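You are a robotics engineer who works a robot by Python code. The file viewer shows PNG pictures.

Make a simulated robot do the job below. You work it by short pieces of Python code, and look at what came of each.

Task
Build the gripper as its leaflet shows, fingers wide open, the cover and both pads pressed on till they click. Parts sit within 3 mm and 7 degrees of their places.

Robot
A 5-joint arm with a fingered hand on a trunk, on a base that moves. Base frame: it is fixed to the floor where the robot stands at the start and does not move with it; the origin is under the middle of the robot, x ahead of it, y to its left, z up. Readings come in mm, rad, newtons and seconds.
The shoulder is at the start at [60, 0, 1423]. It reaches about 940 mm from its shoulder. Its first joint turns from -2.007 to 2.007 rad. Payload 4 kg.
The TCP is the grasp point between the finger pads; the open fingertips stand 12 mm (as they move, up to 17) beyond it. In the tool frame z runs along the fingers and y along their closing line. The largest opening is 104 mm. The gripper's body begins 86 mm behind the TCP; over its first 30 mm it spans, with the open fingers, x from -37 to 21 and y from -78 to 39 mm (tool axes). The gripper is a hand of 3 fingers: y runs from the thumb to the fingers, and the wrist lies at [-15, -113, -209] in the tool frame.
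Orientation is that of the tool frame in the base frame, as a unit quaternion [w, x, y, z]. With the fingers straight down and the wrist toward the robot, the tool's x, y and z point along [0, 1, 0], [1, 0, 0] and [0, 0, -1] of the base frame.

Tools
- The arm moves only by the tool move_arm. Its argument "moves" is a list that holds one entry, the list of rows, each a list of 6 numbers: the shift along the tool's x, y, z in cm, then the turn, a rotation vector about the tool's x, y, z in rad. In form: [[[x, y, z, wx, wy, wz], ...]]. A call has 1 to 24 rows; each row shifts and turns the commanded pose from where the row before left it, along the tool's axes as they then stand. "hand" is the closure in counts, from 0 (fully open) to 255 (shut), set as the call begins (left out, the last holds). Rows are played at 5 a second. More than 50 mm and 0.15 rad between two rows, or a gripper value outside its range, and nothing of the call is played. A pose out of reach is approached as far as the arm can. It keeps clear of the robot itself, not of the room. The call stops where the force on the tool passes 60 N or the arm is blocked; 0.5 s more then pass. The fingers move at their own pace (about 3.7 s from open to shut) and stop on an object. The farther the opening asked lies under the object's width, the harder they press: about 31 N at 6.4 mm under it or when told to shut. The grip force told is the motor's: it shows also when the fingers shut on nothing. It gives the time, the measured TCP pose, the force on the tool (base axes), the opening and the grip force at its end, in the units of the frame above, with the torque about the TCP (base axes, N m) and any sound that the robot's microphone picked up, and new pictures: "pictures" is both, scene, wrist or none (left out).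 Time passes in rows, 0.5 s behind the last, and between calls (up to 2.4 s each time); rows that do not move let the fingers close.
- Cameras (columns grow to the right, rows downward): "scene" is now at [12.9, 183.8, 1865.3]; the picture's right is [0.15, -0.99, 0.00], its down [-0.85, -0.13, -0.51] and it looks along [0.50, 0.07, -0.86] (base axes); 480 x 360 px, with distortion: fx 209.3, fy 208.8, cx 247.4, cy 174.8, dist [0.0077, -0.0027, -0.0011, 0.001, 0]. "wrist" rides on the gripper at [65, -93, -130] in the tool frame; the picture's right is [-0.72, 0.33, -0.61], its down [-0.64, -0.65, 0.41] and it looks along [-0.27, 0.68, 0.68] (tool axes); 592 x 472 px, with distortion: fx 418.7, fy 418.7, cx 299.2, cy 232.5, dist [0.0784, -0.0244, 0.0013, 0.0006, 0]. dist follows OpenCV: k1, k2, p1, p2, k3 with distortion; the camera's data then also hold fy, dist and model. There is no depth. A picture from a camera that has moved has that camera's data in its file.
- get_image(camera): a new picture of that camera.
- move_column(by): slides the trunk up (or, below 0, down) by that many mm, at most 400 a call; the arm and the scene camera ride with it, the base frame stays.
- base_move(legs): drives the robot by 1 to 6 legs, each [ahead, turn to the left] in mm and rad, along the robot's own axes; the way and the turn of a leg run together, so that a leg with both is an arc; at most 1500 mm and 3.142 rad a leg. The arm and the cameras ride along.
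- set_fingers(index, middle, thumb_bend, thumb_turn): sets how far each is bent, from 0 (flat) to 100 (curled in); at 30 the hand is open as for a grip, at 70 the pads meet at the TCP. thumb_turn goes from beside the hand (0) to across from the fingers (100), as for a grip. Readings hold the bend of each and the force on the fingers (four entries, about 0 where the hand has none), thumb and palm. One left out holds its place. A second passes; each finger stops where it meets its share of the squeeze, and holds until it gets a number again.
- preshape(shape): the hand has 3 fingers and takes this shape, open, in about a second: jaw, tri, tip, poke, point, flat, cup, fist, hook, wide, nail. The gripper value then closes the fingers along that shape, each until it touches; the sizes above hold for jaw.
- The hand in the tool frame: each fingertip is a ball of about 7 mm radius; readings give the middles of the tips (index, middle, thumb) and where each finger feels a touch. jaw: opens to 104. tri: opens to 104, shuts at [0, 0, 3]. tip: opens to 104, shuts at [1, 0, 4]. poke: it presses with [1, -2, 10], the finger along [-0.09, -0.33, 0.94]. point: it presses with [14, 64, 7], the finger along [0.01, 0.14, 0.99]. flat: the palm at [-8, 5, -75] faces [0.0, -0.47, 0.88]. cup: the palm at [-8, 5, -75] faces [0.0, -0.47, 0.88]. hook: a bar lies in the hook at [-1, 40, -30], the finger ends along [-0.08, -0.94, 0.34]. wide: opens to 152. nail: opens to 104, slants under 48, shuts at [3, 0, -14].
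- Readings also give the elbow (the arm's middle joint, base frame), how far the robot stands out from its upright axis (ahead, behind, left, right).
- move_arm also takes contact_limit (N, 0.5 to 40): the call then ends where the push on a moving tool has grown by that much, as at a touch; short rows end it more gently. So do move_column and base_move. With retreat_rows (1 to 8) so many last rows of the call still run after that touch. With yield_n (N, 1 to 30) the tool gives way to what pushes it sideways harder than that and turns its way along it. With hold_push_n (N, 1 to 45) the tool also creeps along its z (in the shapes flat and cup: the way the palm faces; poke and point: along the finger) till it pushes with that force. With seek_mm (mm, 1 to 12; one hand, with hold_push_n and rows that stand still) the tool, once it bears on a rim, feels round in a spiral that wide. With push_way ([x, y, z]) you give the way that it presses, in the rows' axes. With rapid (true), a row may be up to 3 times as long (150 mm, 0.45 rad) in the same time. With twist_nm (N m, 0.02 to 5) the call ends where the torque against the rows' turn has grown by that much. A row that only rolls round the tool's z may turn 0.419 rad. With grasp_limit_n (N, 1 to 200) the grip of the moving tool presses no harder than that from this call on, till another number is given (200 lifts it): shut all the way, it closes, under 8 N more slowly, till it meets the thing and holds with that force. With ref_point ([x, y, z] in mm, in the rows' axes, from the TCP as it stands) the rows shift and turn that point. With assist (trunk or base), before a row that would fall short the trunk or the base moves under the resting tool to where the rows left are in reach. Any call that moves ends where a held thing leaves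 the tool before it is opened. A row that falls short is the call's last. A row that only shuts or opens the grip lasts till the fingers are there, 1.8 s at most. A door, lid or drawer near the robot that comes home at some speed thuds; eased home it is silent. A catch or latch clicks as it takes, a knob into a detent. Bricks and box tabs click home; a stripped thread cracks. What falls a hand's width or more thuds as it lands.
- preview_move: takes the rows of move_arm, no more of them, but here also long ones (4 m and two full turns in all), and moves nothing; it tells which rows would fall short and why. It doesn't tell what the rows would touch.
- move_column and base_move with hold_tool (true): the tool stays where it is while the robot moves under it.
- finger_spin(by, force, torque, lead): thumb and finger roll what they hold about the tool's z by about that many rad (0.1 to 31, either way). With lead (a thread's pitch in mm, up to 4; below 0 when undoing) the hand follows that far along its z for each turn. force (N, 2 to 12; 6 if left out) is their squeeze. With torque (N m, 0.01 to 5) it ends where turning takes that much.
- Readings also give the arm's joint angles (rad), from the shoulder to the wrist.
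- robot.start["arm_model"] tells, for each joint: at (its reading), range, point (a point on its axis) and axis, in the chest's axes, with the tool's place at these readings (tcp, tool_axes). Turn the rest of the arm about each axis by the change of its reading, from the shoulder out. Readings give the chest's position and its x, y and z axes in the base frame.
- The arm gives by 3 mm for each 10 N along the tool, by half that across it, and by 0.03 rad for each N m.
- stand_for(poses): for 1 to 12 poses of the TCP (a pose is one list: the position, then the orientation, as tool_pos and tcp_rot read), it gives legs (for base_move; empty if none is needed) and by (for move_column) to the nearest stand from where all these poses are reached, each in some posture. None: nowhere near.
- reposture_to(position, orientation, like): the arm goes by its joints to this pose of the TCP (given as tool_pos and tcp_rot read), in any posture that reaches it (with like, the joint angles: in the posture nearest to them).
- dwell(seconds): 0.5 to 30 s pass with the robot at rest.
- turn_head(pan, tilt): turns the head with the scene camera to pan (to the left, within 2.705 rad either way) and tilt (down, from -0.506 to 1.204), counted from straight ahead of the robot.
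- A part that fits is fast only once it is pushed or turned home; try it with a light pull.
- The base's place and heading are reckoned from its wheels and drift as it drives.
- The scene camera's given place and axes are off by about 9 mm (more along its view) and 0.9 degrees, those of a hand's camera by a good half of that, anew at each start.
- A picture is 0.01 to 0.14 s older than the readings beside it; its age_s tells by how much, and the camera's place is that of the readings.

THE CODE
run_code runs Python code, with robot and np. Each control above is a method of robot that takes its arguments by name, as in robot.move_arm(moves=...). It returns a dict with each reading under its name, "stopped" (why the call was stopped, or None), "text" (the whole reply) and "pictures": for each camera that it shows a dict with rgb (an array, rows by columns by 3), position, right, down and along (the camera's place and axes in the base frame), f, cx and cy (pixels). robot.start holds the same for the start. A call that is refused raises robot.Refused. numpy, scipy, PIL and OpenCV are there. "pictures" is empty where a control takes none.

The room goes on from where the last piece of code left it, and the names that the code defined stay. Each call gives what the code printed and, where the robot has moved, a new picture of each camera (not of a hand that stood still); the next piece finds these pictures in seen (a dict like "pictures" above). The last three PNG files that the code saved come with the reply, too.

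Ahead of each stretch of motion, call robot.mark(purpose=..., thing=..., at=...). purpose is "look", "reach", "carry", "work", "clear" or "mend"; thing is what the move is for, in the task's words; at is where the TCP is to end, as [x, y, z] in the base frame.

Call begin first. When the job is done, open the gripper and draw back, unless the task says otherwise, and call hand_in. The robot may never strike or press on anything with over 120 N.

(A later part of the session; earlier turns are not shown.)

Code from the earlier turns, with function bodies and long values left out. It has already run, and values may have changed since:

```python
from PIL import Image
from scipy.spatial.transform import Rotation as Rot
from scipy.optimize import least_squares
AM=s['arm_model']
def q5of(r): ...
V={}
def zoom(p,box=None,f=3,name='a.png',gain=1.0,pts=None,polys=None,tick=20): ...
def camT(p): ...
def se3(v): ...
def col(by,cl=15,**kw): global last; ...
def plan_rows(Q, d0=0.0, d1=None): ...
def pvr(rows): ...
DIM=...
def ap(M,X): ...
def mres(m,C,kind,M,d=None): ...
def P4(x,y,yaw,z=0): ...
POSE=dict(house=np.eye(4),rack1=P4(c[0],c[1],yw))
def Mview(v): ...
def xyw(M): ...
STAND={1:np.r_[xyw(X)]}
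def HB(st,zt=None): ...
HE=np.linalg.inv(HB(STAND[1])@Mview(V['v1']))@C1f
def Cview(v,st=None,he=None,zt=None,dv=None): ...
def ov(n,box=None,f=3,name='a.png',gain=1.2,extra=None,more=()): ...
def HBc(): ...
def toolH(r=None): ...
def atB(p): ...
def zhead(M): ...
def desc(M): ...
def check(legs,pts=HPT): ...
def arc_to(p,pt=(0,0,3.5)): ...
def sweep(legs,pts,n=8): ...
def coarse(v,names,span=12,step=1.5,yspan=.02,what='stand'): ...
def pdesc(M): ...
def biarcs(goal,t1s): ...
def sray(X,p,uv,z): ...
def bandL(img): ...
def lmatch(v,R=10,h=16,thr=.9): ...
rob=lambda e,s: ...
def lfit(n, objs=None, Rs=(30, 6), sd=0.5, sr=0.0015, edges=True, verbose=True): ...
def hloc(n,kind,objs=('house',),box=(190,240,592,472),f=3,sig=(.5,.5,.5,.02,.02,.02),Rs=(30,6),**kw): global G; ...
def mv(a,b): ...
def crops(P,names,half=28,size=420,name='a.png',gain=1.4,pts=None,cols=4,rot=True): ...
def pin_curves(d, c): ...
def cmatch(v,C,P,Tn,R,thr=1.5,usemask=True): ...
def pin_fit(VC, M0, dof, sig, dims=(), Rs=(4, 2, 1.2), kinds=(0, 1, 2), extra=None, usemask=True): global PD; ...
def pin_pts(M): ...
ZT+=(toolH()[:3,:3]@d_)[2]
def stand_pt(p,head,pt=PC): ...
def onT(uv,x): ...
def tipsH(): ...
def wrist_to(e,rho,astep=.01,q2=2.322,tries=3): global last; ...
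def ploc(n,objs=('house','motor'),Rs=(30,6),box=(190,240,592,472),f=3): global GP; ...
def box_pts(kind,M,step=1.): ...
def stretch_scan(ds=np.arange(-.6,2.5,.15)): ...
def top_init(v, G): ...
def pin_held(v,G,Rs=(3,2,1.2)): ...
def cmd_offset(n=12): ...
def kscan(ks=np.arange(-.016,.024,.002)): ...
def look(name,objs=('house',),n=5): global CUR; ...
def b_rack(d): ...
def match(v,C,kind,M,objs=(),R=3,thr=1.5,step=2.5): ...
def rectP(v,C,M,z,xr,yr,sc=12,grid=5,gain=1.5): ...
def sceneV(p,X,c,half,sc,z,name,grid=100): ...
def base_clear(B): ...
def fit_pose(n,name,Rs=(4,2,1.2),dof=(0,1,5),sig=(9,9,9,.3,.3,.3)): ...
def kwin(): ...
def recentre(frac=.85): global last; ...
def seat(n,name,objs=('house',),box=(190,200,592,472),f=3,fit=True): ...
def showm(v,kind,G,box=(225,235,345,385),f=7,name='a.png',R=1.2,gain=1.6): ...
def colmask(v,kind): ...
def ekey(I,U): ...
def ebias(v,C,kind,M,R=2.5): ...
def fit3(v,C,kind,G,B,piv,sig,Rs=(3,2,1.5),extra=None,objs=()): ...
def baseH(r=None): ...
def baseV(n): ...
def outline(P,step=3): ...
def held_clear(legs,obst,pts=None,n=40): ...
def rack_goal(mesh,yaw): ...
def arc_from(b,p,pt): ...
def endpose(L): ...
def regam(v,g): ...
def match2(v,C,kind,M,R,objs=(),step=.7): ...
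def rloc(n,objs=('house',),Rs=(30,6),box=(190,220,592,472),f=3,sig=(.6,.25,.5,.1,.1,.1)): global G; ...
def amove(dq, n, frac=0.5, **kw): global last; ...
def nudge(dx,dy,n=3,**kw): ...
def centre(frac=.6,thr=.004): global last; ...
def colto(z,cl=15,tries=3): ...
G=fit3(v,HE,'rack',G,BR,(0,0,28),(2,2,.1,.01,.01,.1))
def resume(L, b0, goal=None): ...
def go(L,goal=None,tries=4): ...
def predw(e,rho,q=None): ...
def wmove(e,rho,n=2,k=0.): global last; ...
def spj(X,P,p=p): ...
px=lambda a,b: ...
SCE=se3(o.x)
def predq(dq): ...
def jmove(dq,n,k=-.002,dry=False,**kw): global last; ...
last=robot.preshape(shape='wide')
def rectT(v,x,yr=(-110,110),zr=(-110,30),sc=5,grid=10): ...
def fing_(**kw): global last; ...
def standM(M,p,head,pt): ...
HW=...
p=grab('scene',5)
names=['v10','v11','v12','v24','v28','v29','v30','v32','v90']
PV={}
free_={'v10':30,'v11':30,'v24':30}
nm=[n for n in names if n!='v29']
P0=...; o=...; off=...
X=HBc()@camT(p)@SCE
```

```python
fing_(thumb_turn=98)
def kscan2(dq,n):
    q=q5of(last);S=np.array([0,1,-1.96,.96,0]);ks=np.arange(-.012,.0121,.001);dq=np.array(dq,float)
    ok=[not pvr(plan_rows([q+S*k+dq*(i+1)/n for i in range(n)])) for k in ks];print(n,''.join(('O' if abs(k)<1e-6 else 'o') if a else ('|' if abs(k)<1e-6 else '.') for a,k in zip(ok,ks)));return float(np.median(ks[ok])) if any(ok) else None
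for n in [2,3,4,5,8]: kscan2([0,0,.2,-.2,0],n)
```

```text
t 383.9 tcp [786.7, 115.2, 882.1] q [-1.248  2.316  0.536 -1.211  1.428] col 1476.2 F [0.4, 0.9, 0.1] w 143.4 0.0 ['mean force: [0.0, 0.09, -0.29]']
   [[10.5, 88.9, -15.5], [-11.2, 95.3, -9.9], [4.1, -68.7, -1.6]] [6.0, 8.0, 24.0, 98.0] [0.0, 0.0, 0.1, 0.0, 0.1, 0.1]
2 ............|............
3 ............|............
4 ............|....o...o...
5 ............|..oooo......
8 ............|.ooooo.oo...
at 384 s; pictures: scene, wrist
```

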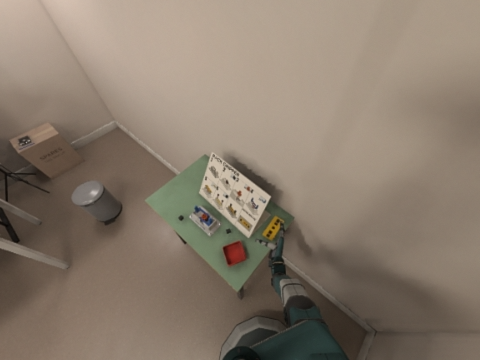

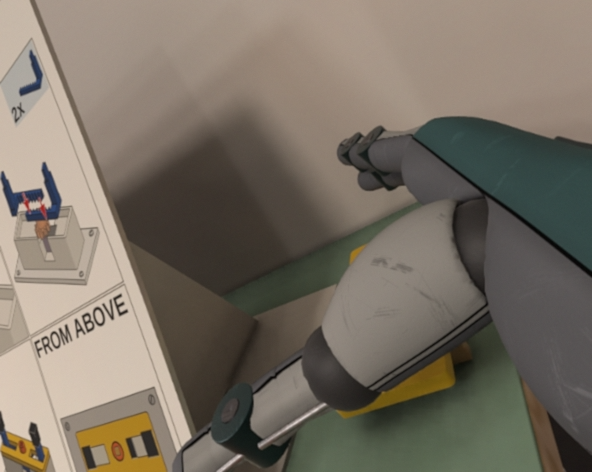

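```python
M,d=predw(8.5,5.5);dq=np.array([0,0,.2,-.2+d[0],d[1]])
k=kscan2(dq,6)
if k is not None: jmove(dq,6,k=k)
print(last['fingertips'])
```

```text
6 ............|..oooo..oo..
t 385.5 tcp [762.2, 52.1, 862.8] q [-1.246  2.311  0.745 -1.419  1.401] col 1476.2 F [-0.4, 0.2, -0.5] w 143.4 0.1 []
xyz [  93.2 -365.9   61.7] head 79.8 e 8.9 rho 5.4
[[10.5, 88.9, -15.5], [-11.2, 95.3, -9.9], [4.1, -68.7, -1.6]]
at 386 s; pictures: scene, wrist
```

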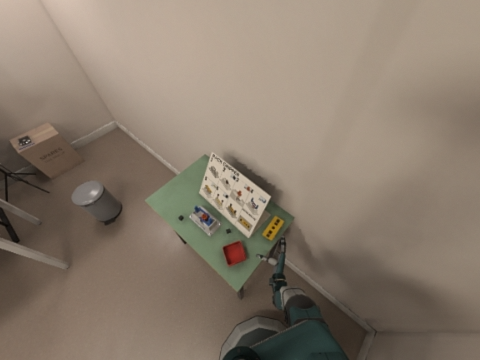

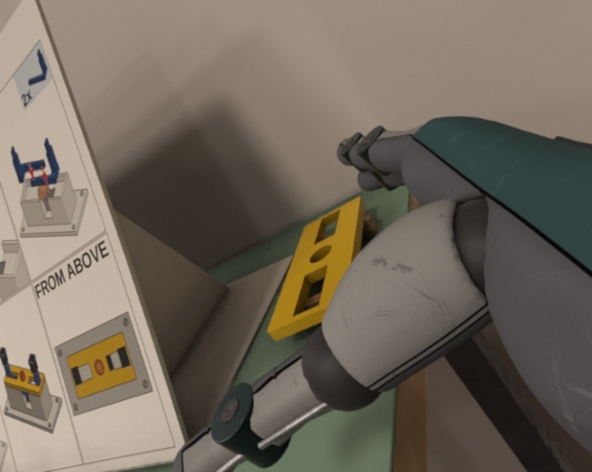

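```python
v=look('v91',['cover']);lfit('v91',Rs=(30,6),edges=False);C1=POSE['cover'].copy()
fit_pose('v91','cover',(3,2,1.2),dof=(0,1,5),sig=(9,9,9,.3,.3,.02));POSE['cover']=C1
PT=np.array([-4.7,13,-9.5]);pe=ap(C1,[-29,0,3.6])[0]
g=stand_pt(pe,np.radians(97.2),PT);print(pe,g,base_clear(g[None]),baseH())
print(arc_to(pe,PT))
for L in biarcs(g,np.arange(-.1,.45,.05)):
    S=sweep(L,[PT],8)[:,0];print(L.round(3).tolist(),np.round(check(L,HW)),S[8].round())
```

```text
v91 leaf 61 0.05 [] dv [ 0.2  0.  -0. ] xyz [  92.9 -365.1   61.9] head 79.9 e 8.8 rho 5.4 shift [-0.3  0.7  1.9]
cover xyz [ 208.2 -324.5   13. ] tilt(x,y) [0. 0.] yaw 94.5 688 0.18
Traceback (most recent call last):
  File "code161", line 3, in stand_pt
    M=np.linalg.inv(P4(*baseH()))@toolH();h=head-zhead(M);return np.r_[np.array(p[:2])-(Rz(h)@ap(M,pt)[0])[:2],wrap(h)]
                                  ~~~~~^^
  File "code59", line 4, in toolH
    def toolH(r=None): return HBc()@Mtool(r or last)
                                    ~~~~~^^^^^^^^^^^
  File "code57", line 5, in Mtool
    def Mtool(r): return chestT(r)@fkc(q5of(r))
                                   ~~~^^^^^^^^^
  File "code3", line 13, in fkc
    P.append((M@np.r_[PT[j],1])[:3])
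              ~^~~~~~~~~~~~~~~
ValueError: matmul: Input operand 1 has a mismatch in its core dimension 0, with gufunc signature (n?,k),(k,m?)->(n?,m?) (size 2 is different from 4)
at 386 s; pictures: none, as the robot has not moved
```

```python
PT=np.array(AM['point']);print(desc(toolH()))
CP=np.array([-4.7,13,-9.5])
g=stand_pt(pe,np.radians(97.2),CP);print(pe,g,base_clear(g[None]),baseH())
print(arc_to(pe,CP))
for L in biarcs(g,np.arange(-.1,.45,.05)):
    S=sweep(L,[CP],8)[:,0];print(L.round(3).tolist(),np.round(check(L,HW)),S[8].round())
```

```text
xyz [  92.9 -365.1   61.7] head 79.9 e 8.9 rho 5.4
[ 209.476 -353.719   16.6  ] [ -99.864 -806.729   -0.208] [37.271] [-325.833 -718.001   -0.51 ]
arc [235.878   0.287] final head 96.37317804447454
[array([235.878,   0.287])]
[[-56.594, -0.1], [300.56, 0.402]] [37. 68.] [  88. -392.   60.]
[[-16.209, -0.05], [260.114, 0.352]] [37. 68.] [ 107. -391.   60.]
[[24.166, 0.0], [219.678, 0.302]] [37. 68.] [ 125. -389.   60.]
[[64.531, 0.05], [179.252, 0.252]] [37. 68.] [ 144. -386.   60.]
[[104.885, 0.1], [138.837, 0.202]] [37. 68.] [ 162. -383.   60.]
[[145.23, 0.15], [98.431, 0.152]] [37. 68.] [ 180. -378.   60.]
[[185.564, 0.2], [58.036, 0.102]] [37. 68.] [ 198. -373.   60.]
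[[225.889, 0.25], [17.651, 0.052]] [37. 68.] [ 215. -366.   60.]
[[266.203, 0.3], [-22.724, 0.002]] [33. 68.] [ 233. -359.   60.]
[[306.507, 0.35], [-63.089, -0.048]] [26. 62.] [ 249. -351.   60.]
[[346.801, 0.4], [-103.444, -0.098]] [ 7. 50.] [ 266. -342.   60.]
at 386 s; pictures: none, as the robot has not moved
```

```python
L=[np.array([238.,.291])];go(L)
v=look('v92',['cover']);lfit('v92',Rs=(40,6),edges=False);C1=POSE['cover'].copy()
def tipsC(M=None): return ap(np.linalg.inv(POSE['cover'])@(toolH() if M is None else M),np.r_[last['fingertips'],[CP]]).round(1).tolist()
print(tipsC());ov('v92',None,2)
```

```text
q2 2.311 win (np.float64(-0.004), np.float64(0.002))
t 387.6 tcp [845.0, 114.7, 860.7] q [-1.248  2.321  0.726 -1.417  1.405] col 1477.9 F [0.3, 1.0, 1.0] w 143.4 0.1 []
  base want [-104.26  -802.564   -0.219] odom [-106.947 -803.526   -0.226] xyz [ 195.2 -346.5   63.3] head 96.2 e 8.5 rho 5.5
v92 leaf 11 0.16 [] dv [-1.2 -0.1  0.2] xyz [ 195.6 -348.6   62.1] head 96.7 e 8.6 rho 5.4 shift [ 0.4 -2.1  7.6]
[[-33.1, -74.3, 71.4], [-30.5, -82.7, 49.8], [-26.6, 82.2, 48.1], [-32.4, -0.2, 48.3]]
at 388 s; pictures: scene, wrist, a.png
```

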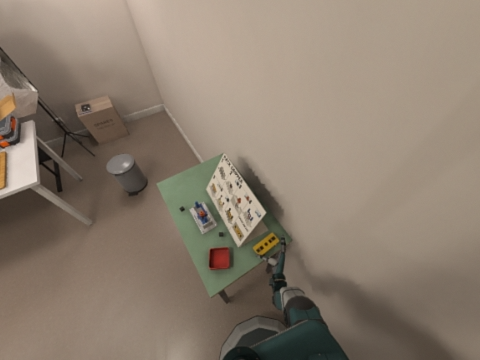

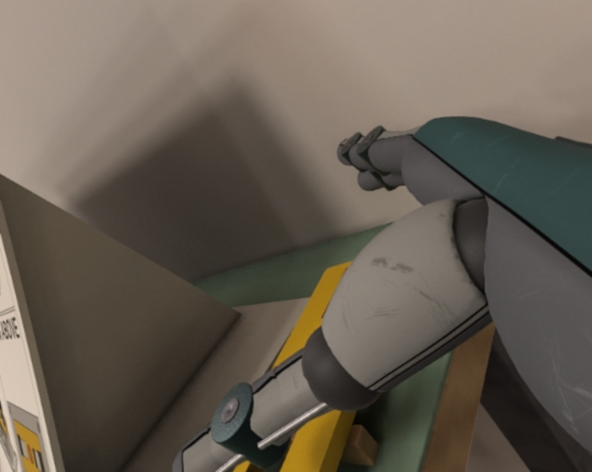

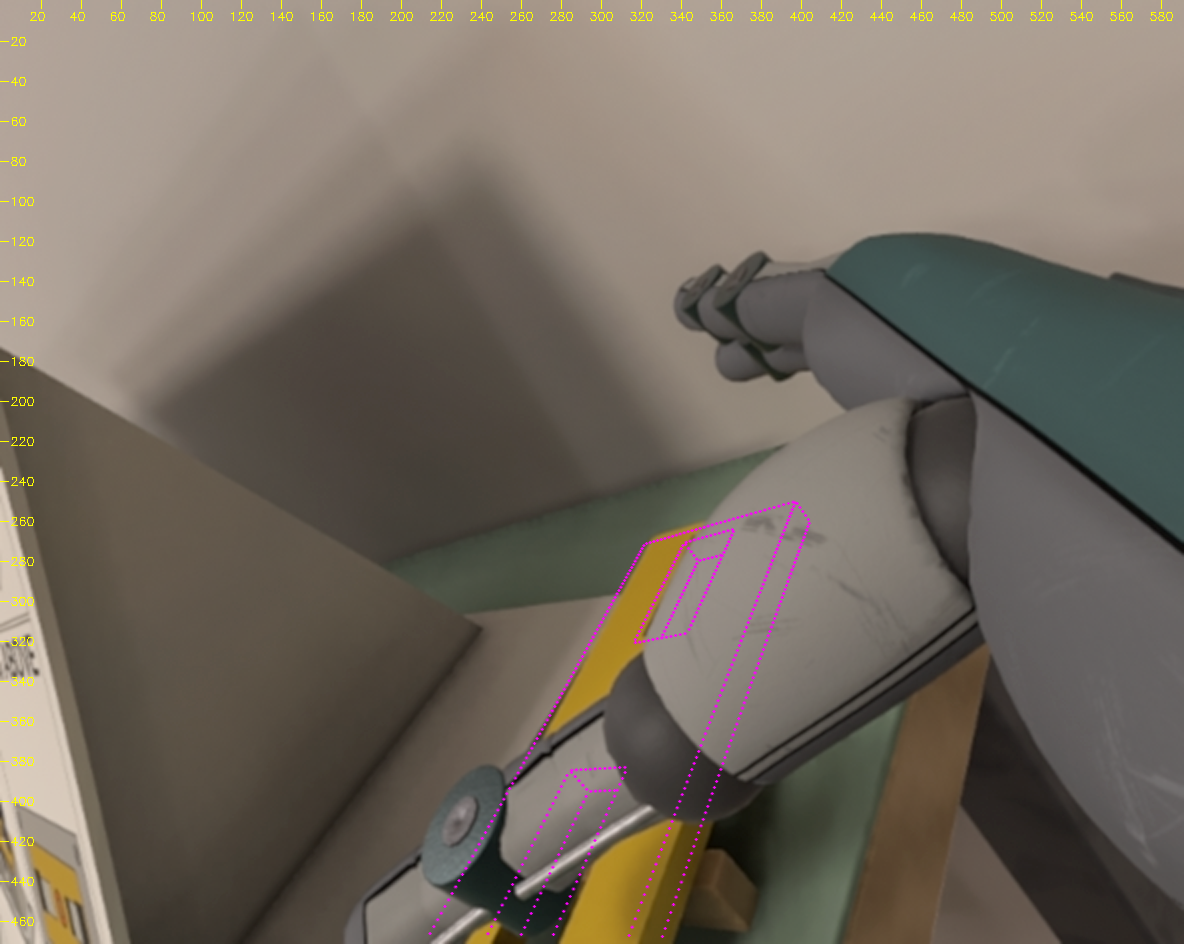

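```python
def cfit(n,sig=(6,6,.5,.003,.003,.008),Rs=(6,3,2),box=(150,150,480,472),f=3):
    # localise on the cover where it lies
    v=V[n];M=fit3(v,Cview(v),'cover',POSE['cover'],{},(0,0,3.6),sig,Rs)
    D=POSE['cover']@np.linalg.inv(M);Mt=D@HB(STAND[v['st']])@Mview(v)@se3(v['dv']);M0=HB(STAND[v['st']])@Mview(v)
    Dp=P4(*Mt[:2,3],zhead(Mt))@np.linalg.inv(P4(*M0[:2,3],zhead(M0)));STAND[v['st']]=xyw(Dp@P4(*STAND[v['st']]))
    E=np.linalg.inv(HB(STAND[v['st']])@Mview(v))@Mt;v['dv']=np.r_[E[:3,3],Rot.from_matrix(E[:3,:3]).as_rotvec()]
    print(desc(Mt),v['dv'].round(2),tipsC(Mt));ov(n,box,f)
V['v92']['dv']=np.zeros(6);cfit('v92')
```

```text
fit [-1.29 -4.32  0.39] [-0.16 -0.03  0.39] +- [0.51 0.36 0.34] [0.13 0.16 0.28] 179 0.23
xyz [ 191.1 -347.5   63. ] head 96.3 e 8.5 rho 5.3 [-0.33 -0.03  0.05  0.   -0.    0.  ] [[-32.3, -70.0, 70.8], [-29.7, -78.3, 49.2], [-24.7, 86.5, 47.9], [-31.1, 4.2, 48.0]]
at 388 s; pictures: a.png
```

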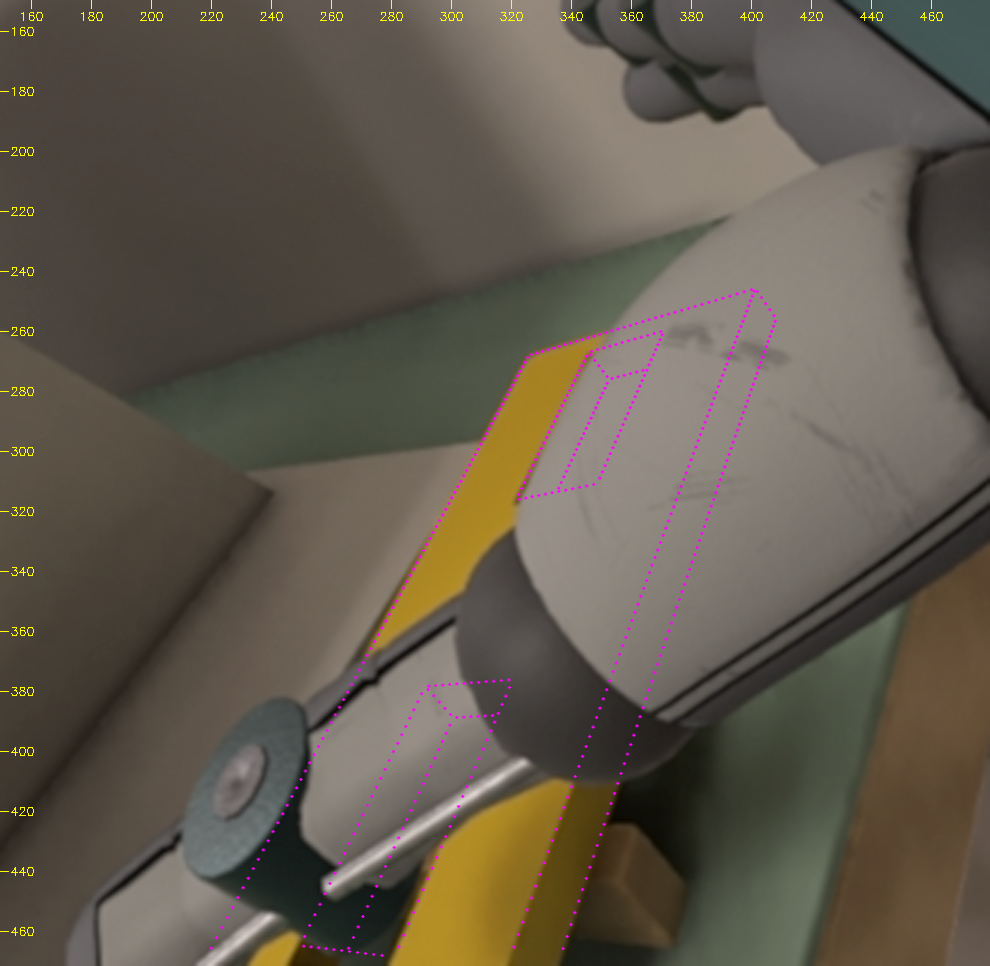

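```python
robot.mark(purpose='reach',thing='cover',at=atB([194,-343.5,18.5]))
dq=[0,0,-.014,.014,0];print(desc(predq(dq)));k=kscan2(dq,1)
jmove(dq,1,k=k,grasp_limit_n=20);print(tipsC(),last['shape'])
col(-30,3)
look('v93',['cover']);cfit('v93')
```

```text
xyz [ 193.7 -343.3   64.4] head 96.3 e 8.5 rho 5.5
1 ..ooooooooooOooooooooooo.
t 388.3 tcp [845.2, 118.1, 864.3] q [-1.248  2.323  0.712 -1.403  1.405] col 1475.7 F [0.2, 0.0, 0.4] w 142.0 0.0 []
xyz [ 191.2 -341.1   61.4] head 96.3 e 8.6 rho 5.4
[[-25.2, -69.7, 69.0], [-23.2, -78.8, 47.9], [-18.4, 85.8, 45.1], [-24.7, 3.7, 46.4]] fingers
t 389.0 tcp [845.5, 118.3, 864.4] q [-1.248  2.321  0.714 -1.403  1.405] col 1475.7 F [0.1, 0.4, -0.6] w 142.1 0.1 ["stopped: the arm was blocked (arm near the robot's body); the commanded pose is now the measured one"]
fit [ 0.08  3.33 -0.15] [ 0.05  0.04 -0.21] +- [0.54 0.81 0.44] [0.16 0.16 0.28] 101 0.13
xyz [ 195.  -340.6   61.9] head 96.5 e 8.5 rho 5.5 [ 0.13  0.01 -0.02 -0.    0.   -0.  ] [[-24.6, -73.7, 69.5], [-22.6, -82.8, 48.4], [-18.9, 80.9, 47.5], [-24.4, -0.2, 46.9]]
at 389 s; pictures: scene, wrist, a.png
```

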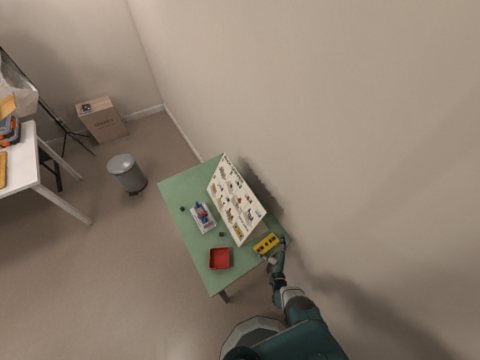

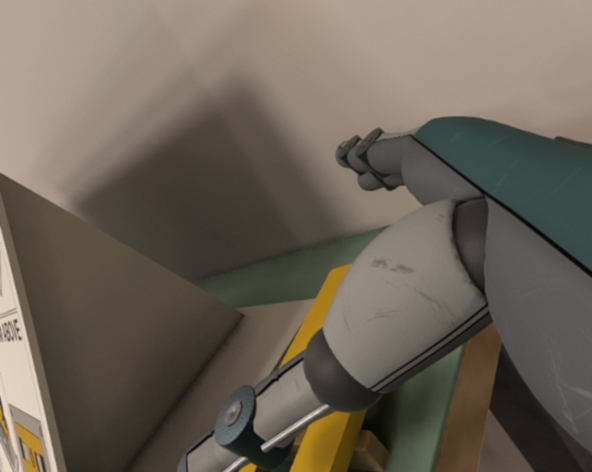

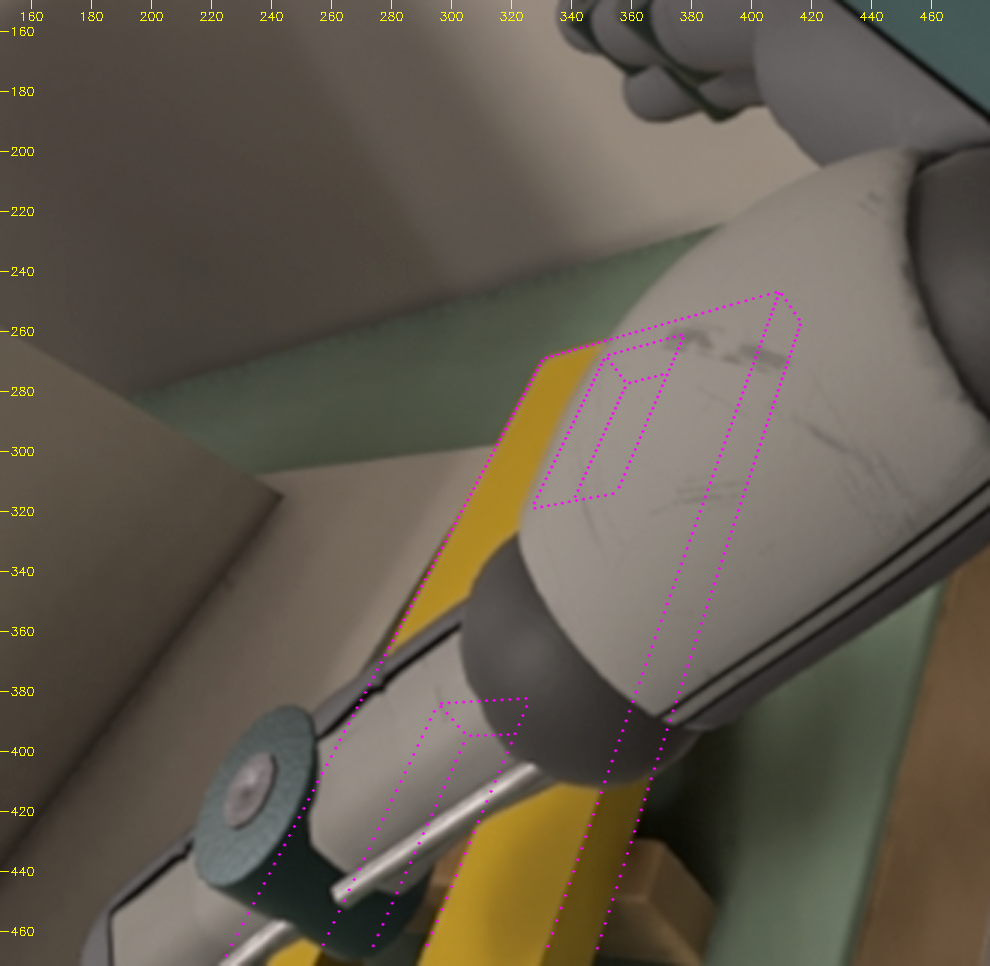

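```python
print(last['fingertips'],last['bend'])
fing_(thumb_bend=17);print(tipsC())
```

```text
[[10.2, 88.2, -14.8], [-11.2, 95.3, -9.9], [4.8, -67.4, -2.2]] [7.0, 8.0, 24.0, 99.0]
t 389.9 tcp [845.5, 118.2, 864.4] q [-1.248  2.323  0.714 -1.403  1.405] col 1475.7 F [0.0, -0.1, 0.2] w 144.1 0.1 ['mean force: [0.0, 0.25, 0.0]']
   [[9.8, 87.6, -16.0], [-11.2, 95.3, -9.9], [3.8, -69.0, -1.7]] [6.0, 8.0, 27.0, 95.0] [0.1, 0.1, 0.0, 0.0, 0.0, 0.1]
[[-26.8, -72.5, 67.9], [-23.6, -82.0, 47.1], [-19.6, 83.1, 45.2], [-25.4, 0.5, 45.7]]
at 390 s; pictures: scene, wrist
```

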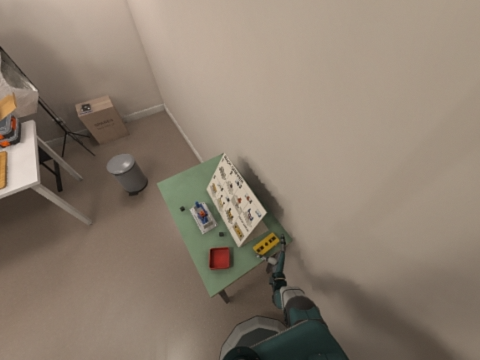

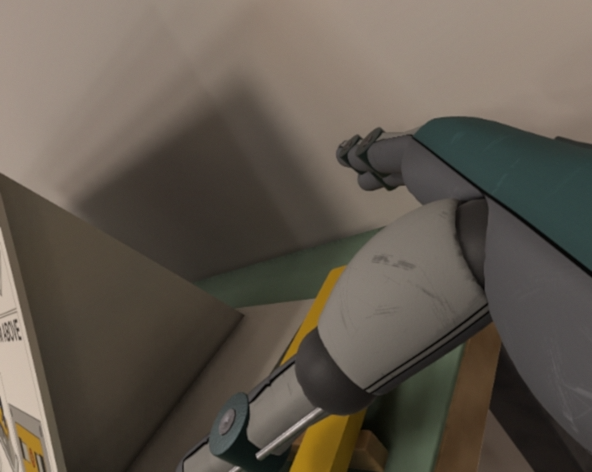

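```python
colto(last['chest position'][2]-28,3)
print(last['fingertips'],last['bend'])
look('v94',['cover']);cfit('v94')
```

```text
q2 2.323 win (np.float64(-0.006), np.float64(0.006))
t 390.7 tcp [845.5, 118.2, 864.4] q [-1.248  2.323  0.714 -1.403  1.405] col 1475.7 F [0.8, 0.5, -0.7] w 144.5 0.0 ["stopped: the arm was blocked (arm near the robot's body); the commanded pose is now the measured one"]
q2 2.323 win (np.float64(-0.006), np.float64(0.006))
t 393.0 tcp [843.9, 118.8, 835.1] q [-1.248  2.321  0.714 -1.405  1.405] col 1447.8 F [-0.3, 0.4, 0.5] w 144.7 0.0 []
[[10.2, 88.9, -15.1], [-11.2, 95.3, -9.9], [3.8, -69.0, -1.7]] [6.0, 8.0, 28.0, 96.0]
fit [-0.57 -1.36 -0.41] [-0.2   0.06 -0.3 ] +- [0.3  0.14 0.16] [0.11 0.1  0.2 ] 369 0.15
xyz [ 194.3 -341.5   34.8] head 96.8 e 8.4 rho 5.3 [ 0.43  0.04 -0.06  0.    0.    0.  ] [[-25.3, -73.7, 42.2], [-23.0, -82.0, 21.0], [-19.8, 83.2, 19.4], [-25.2, 0.5, 19.7]]
at 393 s; pictures: scene, wrist, a.png
```

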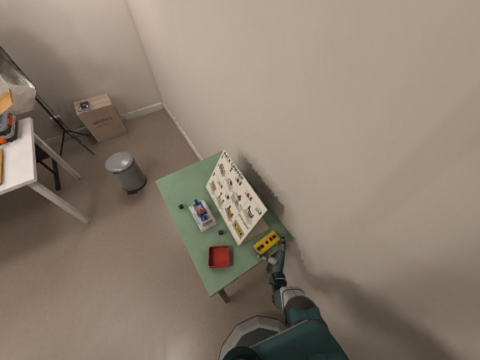

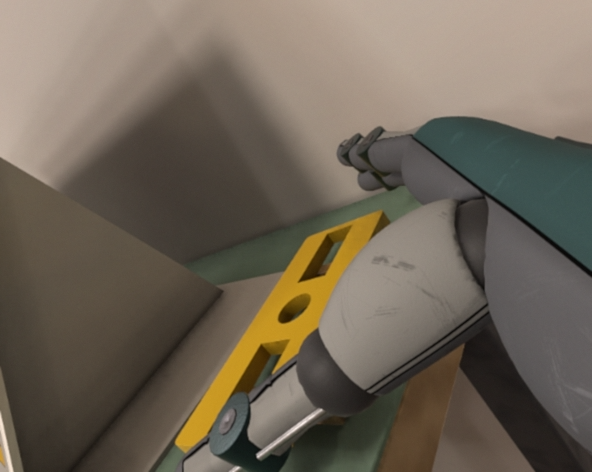

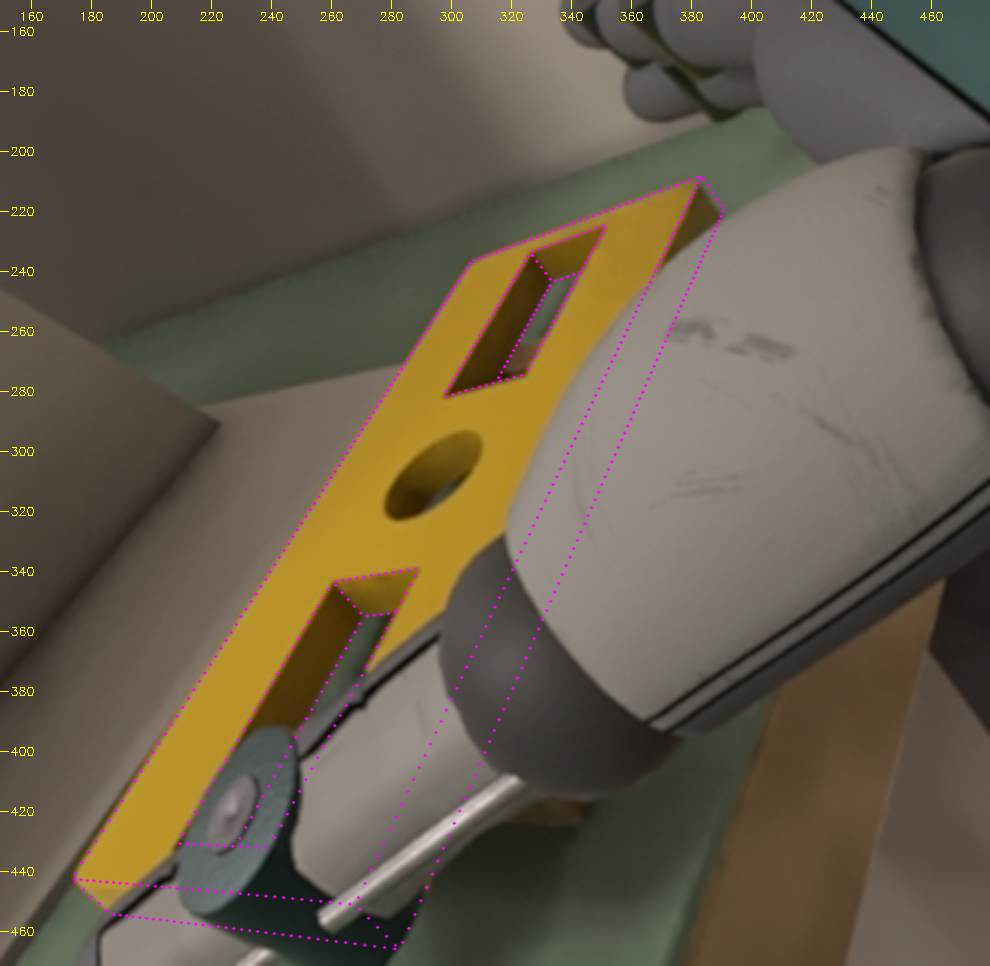

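```python
colto(last['chest position'][2]-17,1.5)
print(last['fingertips'],last['bend'],last['finger forces'])
v=look('v95',['cover']);cfit('v95',box=(110,130,480,472))
Image.fromarray(rectT(v,11.5,(-100,120))).save('b.png')
```

```text
q2 2.321 win (np.float64(-0.006), np.float64(0.008))
t 393.8 tcp [843.8, 118.9, 834.9] q [-1.25   2.323  0.71  -1.401  1.405] col 1447.9 F [-0.6, 0.3, 0.3] w 144.7 0.1 ["stopped: the arm was blocked (arm near the robot's body); the commanded pose is now the measured one"]
q2 2.323 win (np.float64(-0.006), np.float64(0.01))
t 394.6 tcp [843.7, 119.1, 834.7] q [-1.25   2.325  0.709 -1.401  1.405] col 1447.9 F [0.6, -0.2, -0.5] w 144.7 0.0 ["stopped: the arm was blocked (arm near the robot's body); the commanded pose is now the measured one"]
q2 2.325 win (np.float64(-0.006), np.float64(0.01))
t 395.4 tcp [844.9, 119.2, 835.7] q [-1.25   2.325  0.705 -1.4    1.405] col 1447.9 F [-0.2, 0.5, 0.7] w 145.0 0.0 ["stopped: the arm was blocked (arm near the robot's body); the commanded pose is now the measured one"]
[[10.2, 88.9, -15.1], [-11.2, 95.3, -9.9], [4.0, -70.5, -2.6]] [6.0, 8.0, 28.0, 96.0] [0.1, 0.0, 0.0, 0.1, 0.0, 0.0]
fit [ 0.63  0.54 -0.29] [-0.23  0.01  0.02] +- [0.29 0.14 0.15] [0.1 0.1 0.2] 361 0.14
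xyz [ 194.2 -341.    34.2] head 96.9 e 8.5 rho 5.3 [ 0.34  0.03 -0.05  0.    0.    0.  ] [[-24.7, -73.7, 41.6], [-22.3, -82.0, 20.4], [-20.3, 84.7, 19.1], [-24.7, 0.6, 19.2]]
at 395 s; pictures: scene, wrist, a.png, b.png
```

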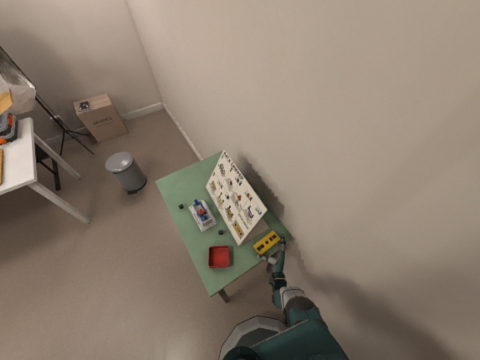

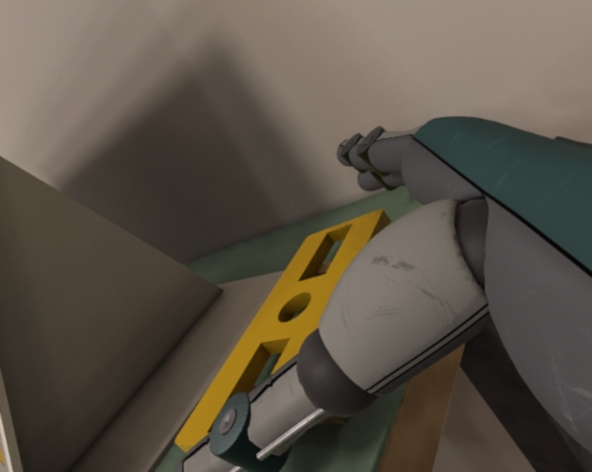

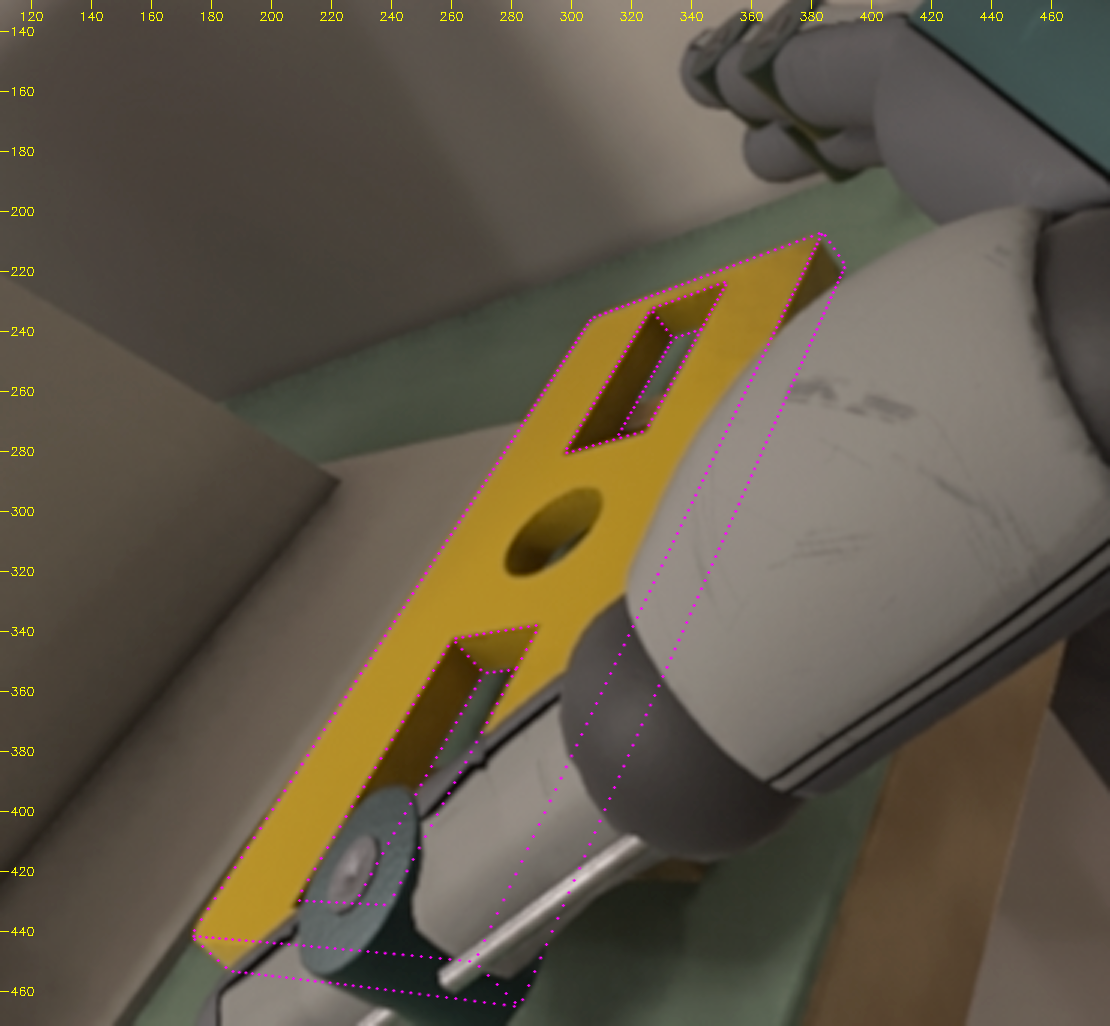

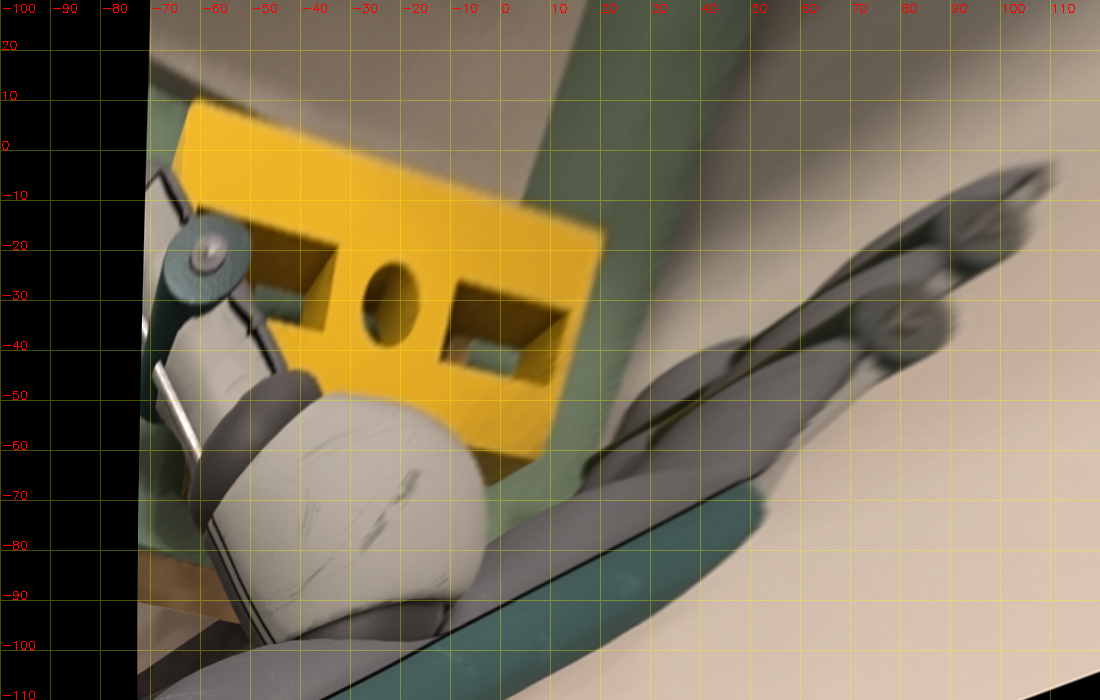

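```python
dq=[0,0,.007,-.007,0];k=kscan2(dq,1);jmove(dq,1,k=0.);print(tipsC())
col(-(tipsC()[2][2]-2.2),1.5)
print(tipsC(),last['finger forces'])
```

```text
1 ooooooooooooOoooooooooooo
t 396.0 tcp [843.5, 115.9, 835.5] q [-1.25   2.325  0.717 -1.41   1.405] col 1447.9 F [0.1, 0.4, 0.4] w 145.0 0.0 []
xyz [ 192.1 -344.7   32.6] head 96.9 e 8.6 rho 5.4
[[-28.1, -71.2, 40.2], [-25.8, -79.6, 19.0], [-23.8, 87.1, 17.2], [-28.2, 3.0, 17.6]]
t 396.8 tcp [843.4, 116.2, 835.2] q [-1.25   2.325  0.714 -1.408  1.405] col 1447.9 F [-0.4, -0.5, -0.1] w 145.0 0.0 ["stopped: the arm was blocked (arm near the robot's body); the commanded pose is now the measured one"]
[[-27.2, -71.8, 40.7], [-24.9, -80.2, 19.4], [-22.9, 86.5, 17.6], [-27.2, 2.4, 18.0]] [0.0, 0.1, 0.1, 0.0, 0.0, 0.1]
at 397 s; pictures: scene, wrist
```

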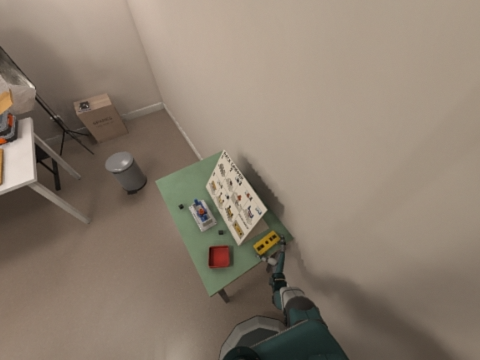

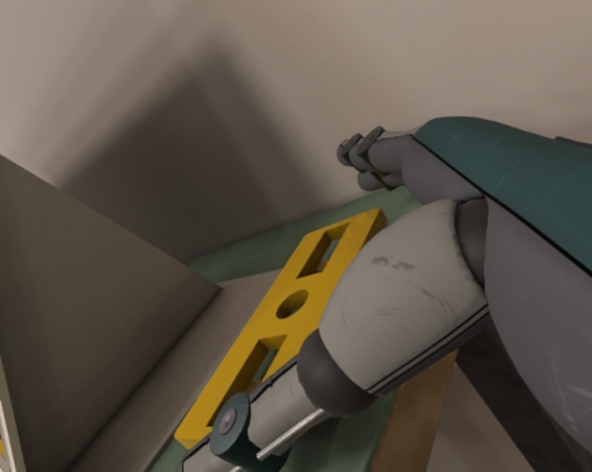

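```python
print(last['text'].split('\n')[-4:])
col(-15.5,None)
print(tipsC(),last['finger forces'])
```

```text
['chest axes: [[0.9762, 0.217, 0.0], [-0.217, 0.9762, -0.0003], [0.0, 0.0003, 1.0]]', 'head pan, tilt: [1.201, 0.951]', 'stops so far: 39', "stopped: the arm was blocked (arm near the robot's body); the commanded pose is now the measured one"]
t 397.4 tcp [843.4, 116.1, 835.3] q [-1.25   2.325  0.714 -1.408  1.405] col 1447.9 F [-0.8, -0.1, 0.1] w 144.7 0.1 ["stopped: the arm was blocked (arm near the robot's body); the commanded pose is now the measured one"]
[[-27.3, -71.8, 40.7], [-24.9, -80.1, 19.5], [-22.9, 86.5, 17.6], [-27.3, 2.4, 18.0]] [0.0, 0.0, 0.0, 0.0, 0.0, 0.1]
at 397 s; pictures: scene, wrist
```

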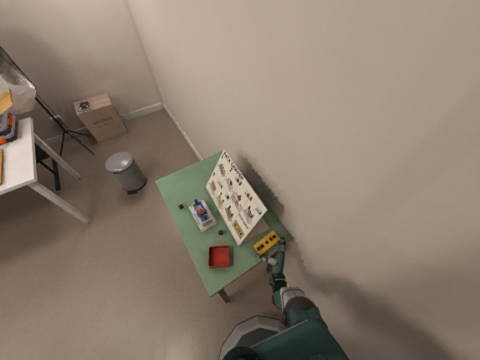

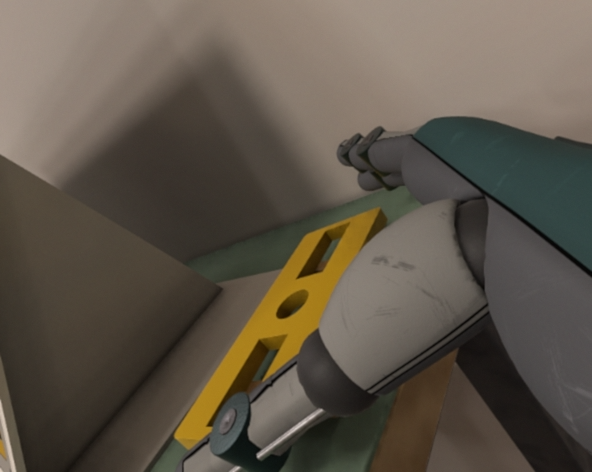

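```python
dq=[.004,0,0,0,0];jmove(dq,1,k=-.004);print(tipsC())
col(-(tipsC()[2][2]-2.2),1.5)
print(tipsC(),last['finger forces'])
```

```text
t 398.1 tcp [846.1, 114.8, 834.3] q [-1.246  2.323  0.717 -1.408  1.405] col 1447.8 F [0.3, 0.1, 0.5] w 144.7 0.0 []
xyz [ 194.7 -344.5   33. ] head 96.7 e 8.6 rho 5.4
[[-28.5, -73.8, 40.7], [-26.2, -82.1, 19.4], [-23.5, 84.5, 17.6], [-28.2, 0.4, 18.0]]
t 399.5 tcp [846.2, 114.9, 819.0] q [-1.246  2.321  0.721 -1.41   1.405] col 1432.8 F [-0.1, -0.6, 0.1] w 144.7 0.1 []
[[-29.2, -73.6, 26.0], [-26.9, -81.9, 4.8], [-24.2, 84.7, 3.0], [-28.9, 0.6, 3.4]] [0.0, 0.1, 0.1, 0.1, 0.0, 0.0]
at 400 s; pictures: scene, wrist
```

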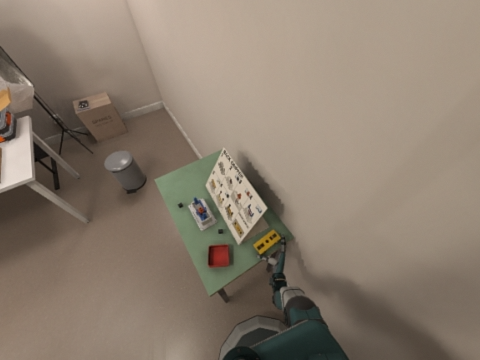

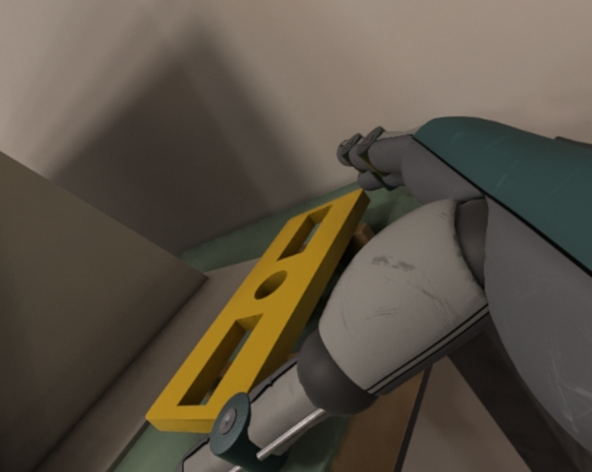

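```python
v=look('v96',['cover']);cfit('v96',sig=(3,3,1,.003,.003,.008),box=(110,130,480,472));print(last['fingertips'],last['bend'])
GC0=np.linalg.inv(toolH()@se3(v['dv']))@POSE['cover'];BC=ebias(v,HE,'cover',GC0);print(GC0)
```

```text
fit [-1.54  0.22 -0.19] [-0.1   0.12 -0.04] +- [0.24 0.1  0.12] [0.07 0.07 0.14] 452 0.12
xyz [ 194.7 -343.7   18.5] head 96.7 e 8.4 rho 5.3 [ 0.17  0.02 -0.03  0.    0.    0.  ] [[-27.7, -73.8, 26.0], [-25.3, -82.2, 4.8], [-22.8, 84.5, 3.3], [-27.4, 0.4, 3.5]]
[[10.2, 88.9, -15.1], [-11.2, 95.3, -9.9], [4.0, -70.5, -2.6]] [6.0, 8.0, 28.0, 96.0]
[[ 0.143  0.098  0.985 -4.259]
 [ 0.041 -0.995  0.093 14.167]
 [ 0.989  0.027 -0.146 18.068]
 [ 0.     0.     0.     1.   ]]
at 400 s; pictures: a.png
```

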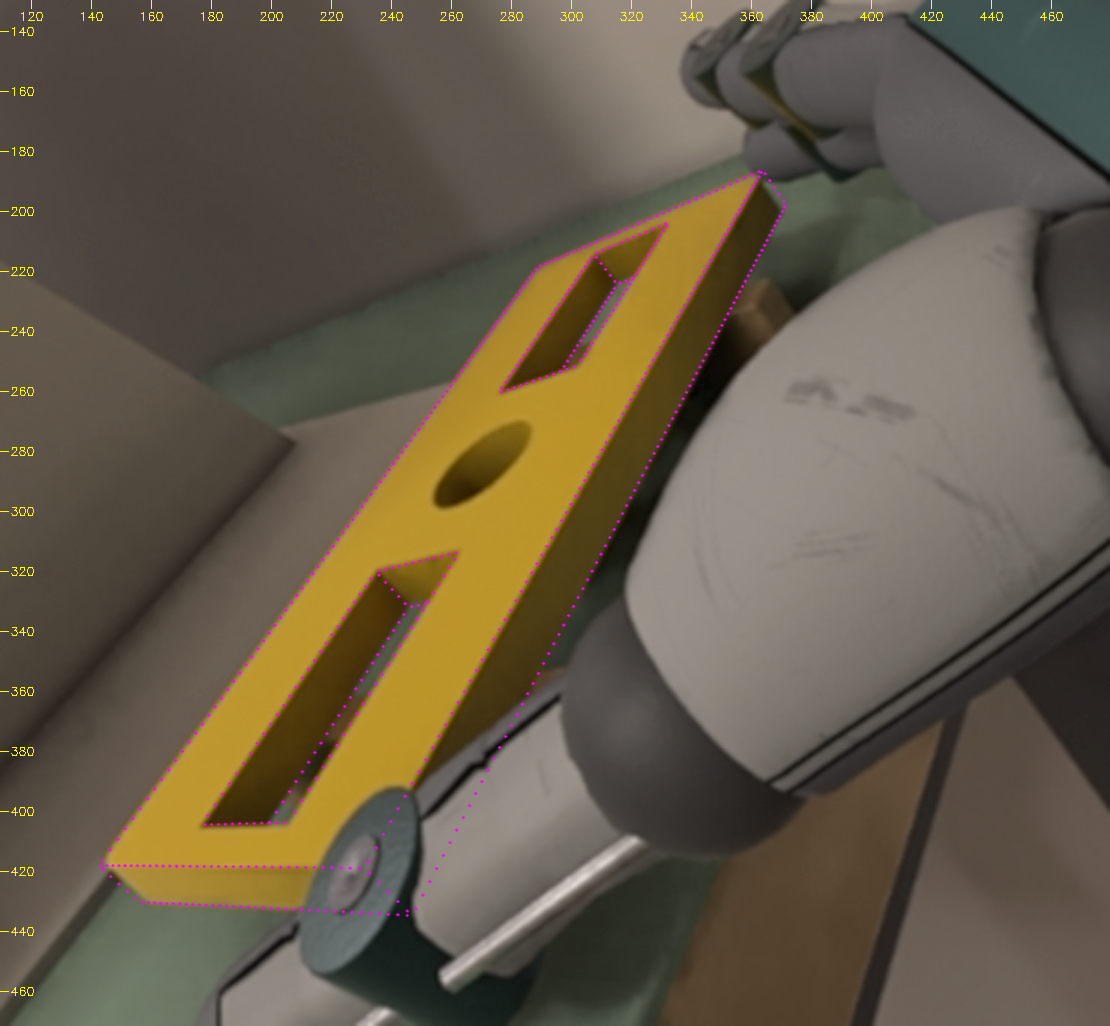

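```python
fing_(middle=18,thumb_bend=40);print(last.get('touch'))
def hcov(n,box=(110,130,480,472),f=3,sig=(3,3,3,.15,.15,.1),Rs=(6,3.5,2.5)):
    global G
    v=V[n];G=fit3(v,HE,'cover',G,BC,(-29,0,3.6),sig,Rs=Rs);M=toolH()@se3(v['dv'])@G;print(pdesc(M),'tips',ap(np.linalg.inv(G),np.array(last['fingertips'])).round(1).tolist())
    ov(n,box,f,more=[('cover',M)]);return M
G=GC0.copy();look('v97',[]);M=hcov('v97')
```

```text
t 400.6 tcp [846.2, 114.9, 819.0] q [-1.246  2.321  0.721 -1.41   1.405] col 1432.9 F [-0.3, 0.1, 0.3] w 131.8 0.1 ['mean force: [0.0, 0.23, 0.09]']
   [[10.2, 88.9, -15.1], [-11.2, 79.1, -0.7], [1.2, -57.1, 2.0]] [6.0, 18.0, 33.0, 100.0] [0.1, 0.0, 0.0, 0.1, 0.0, 0.0]
None
fit [ 1.53  0.67 -0.16] [ 3.86 -5.01  0.5 ] +- [0.74 0.92 0.47] [0.15 0.21 0.38] 269 0.12
xyz [ 206.1 -323.1   15.3] tilt(x,y) [ 4.1 -4.6] yaw 94.7 tips [[-27.6, -72.8, 31.1], [-19.0, -66.5, 5.7], [-19.4, 69.9, -4.3]]
at 401 s; pictures: scene, wrist, a.png
```

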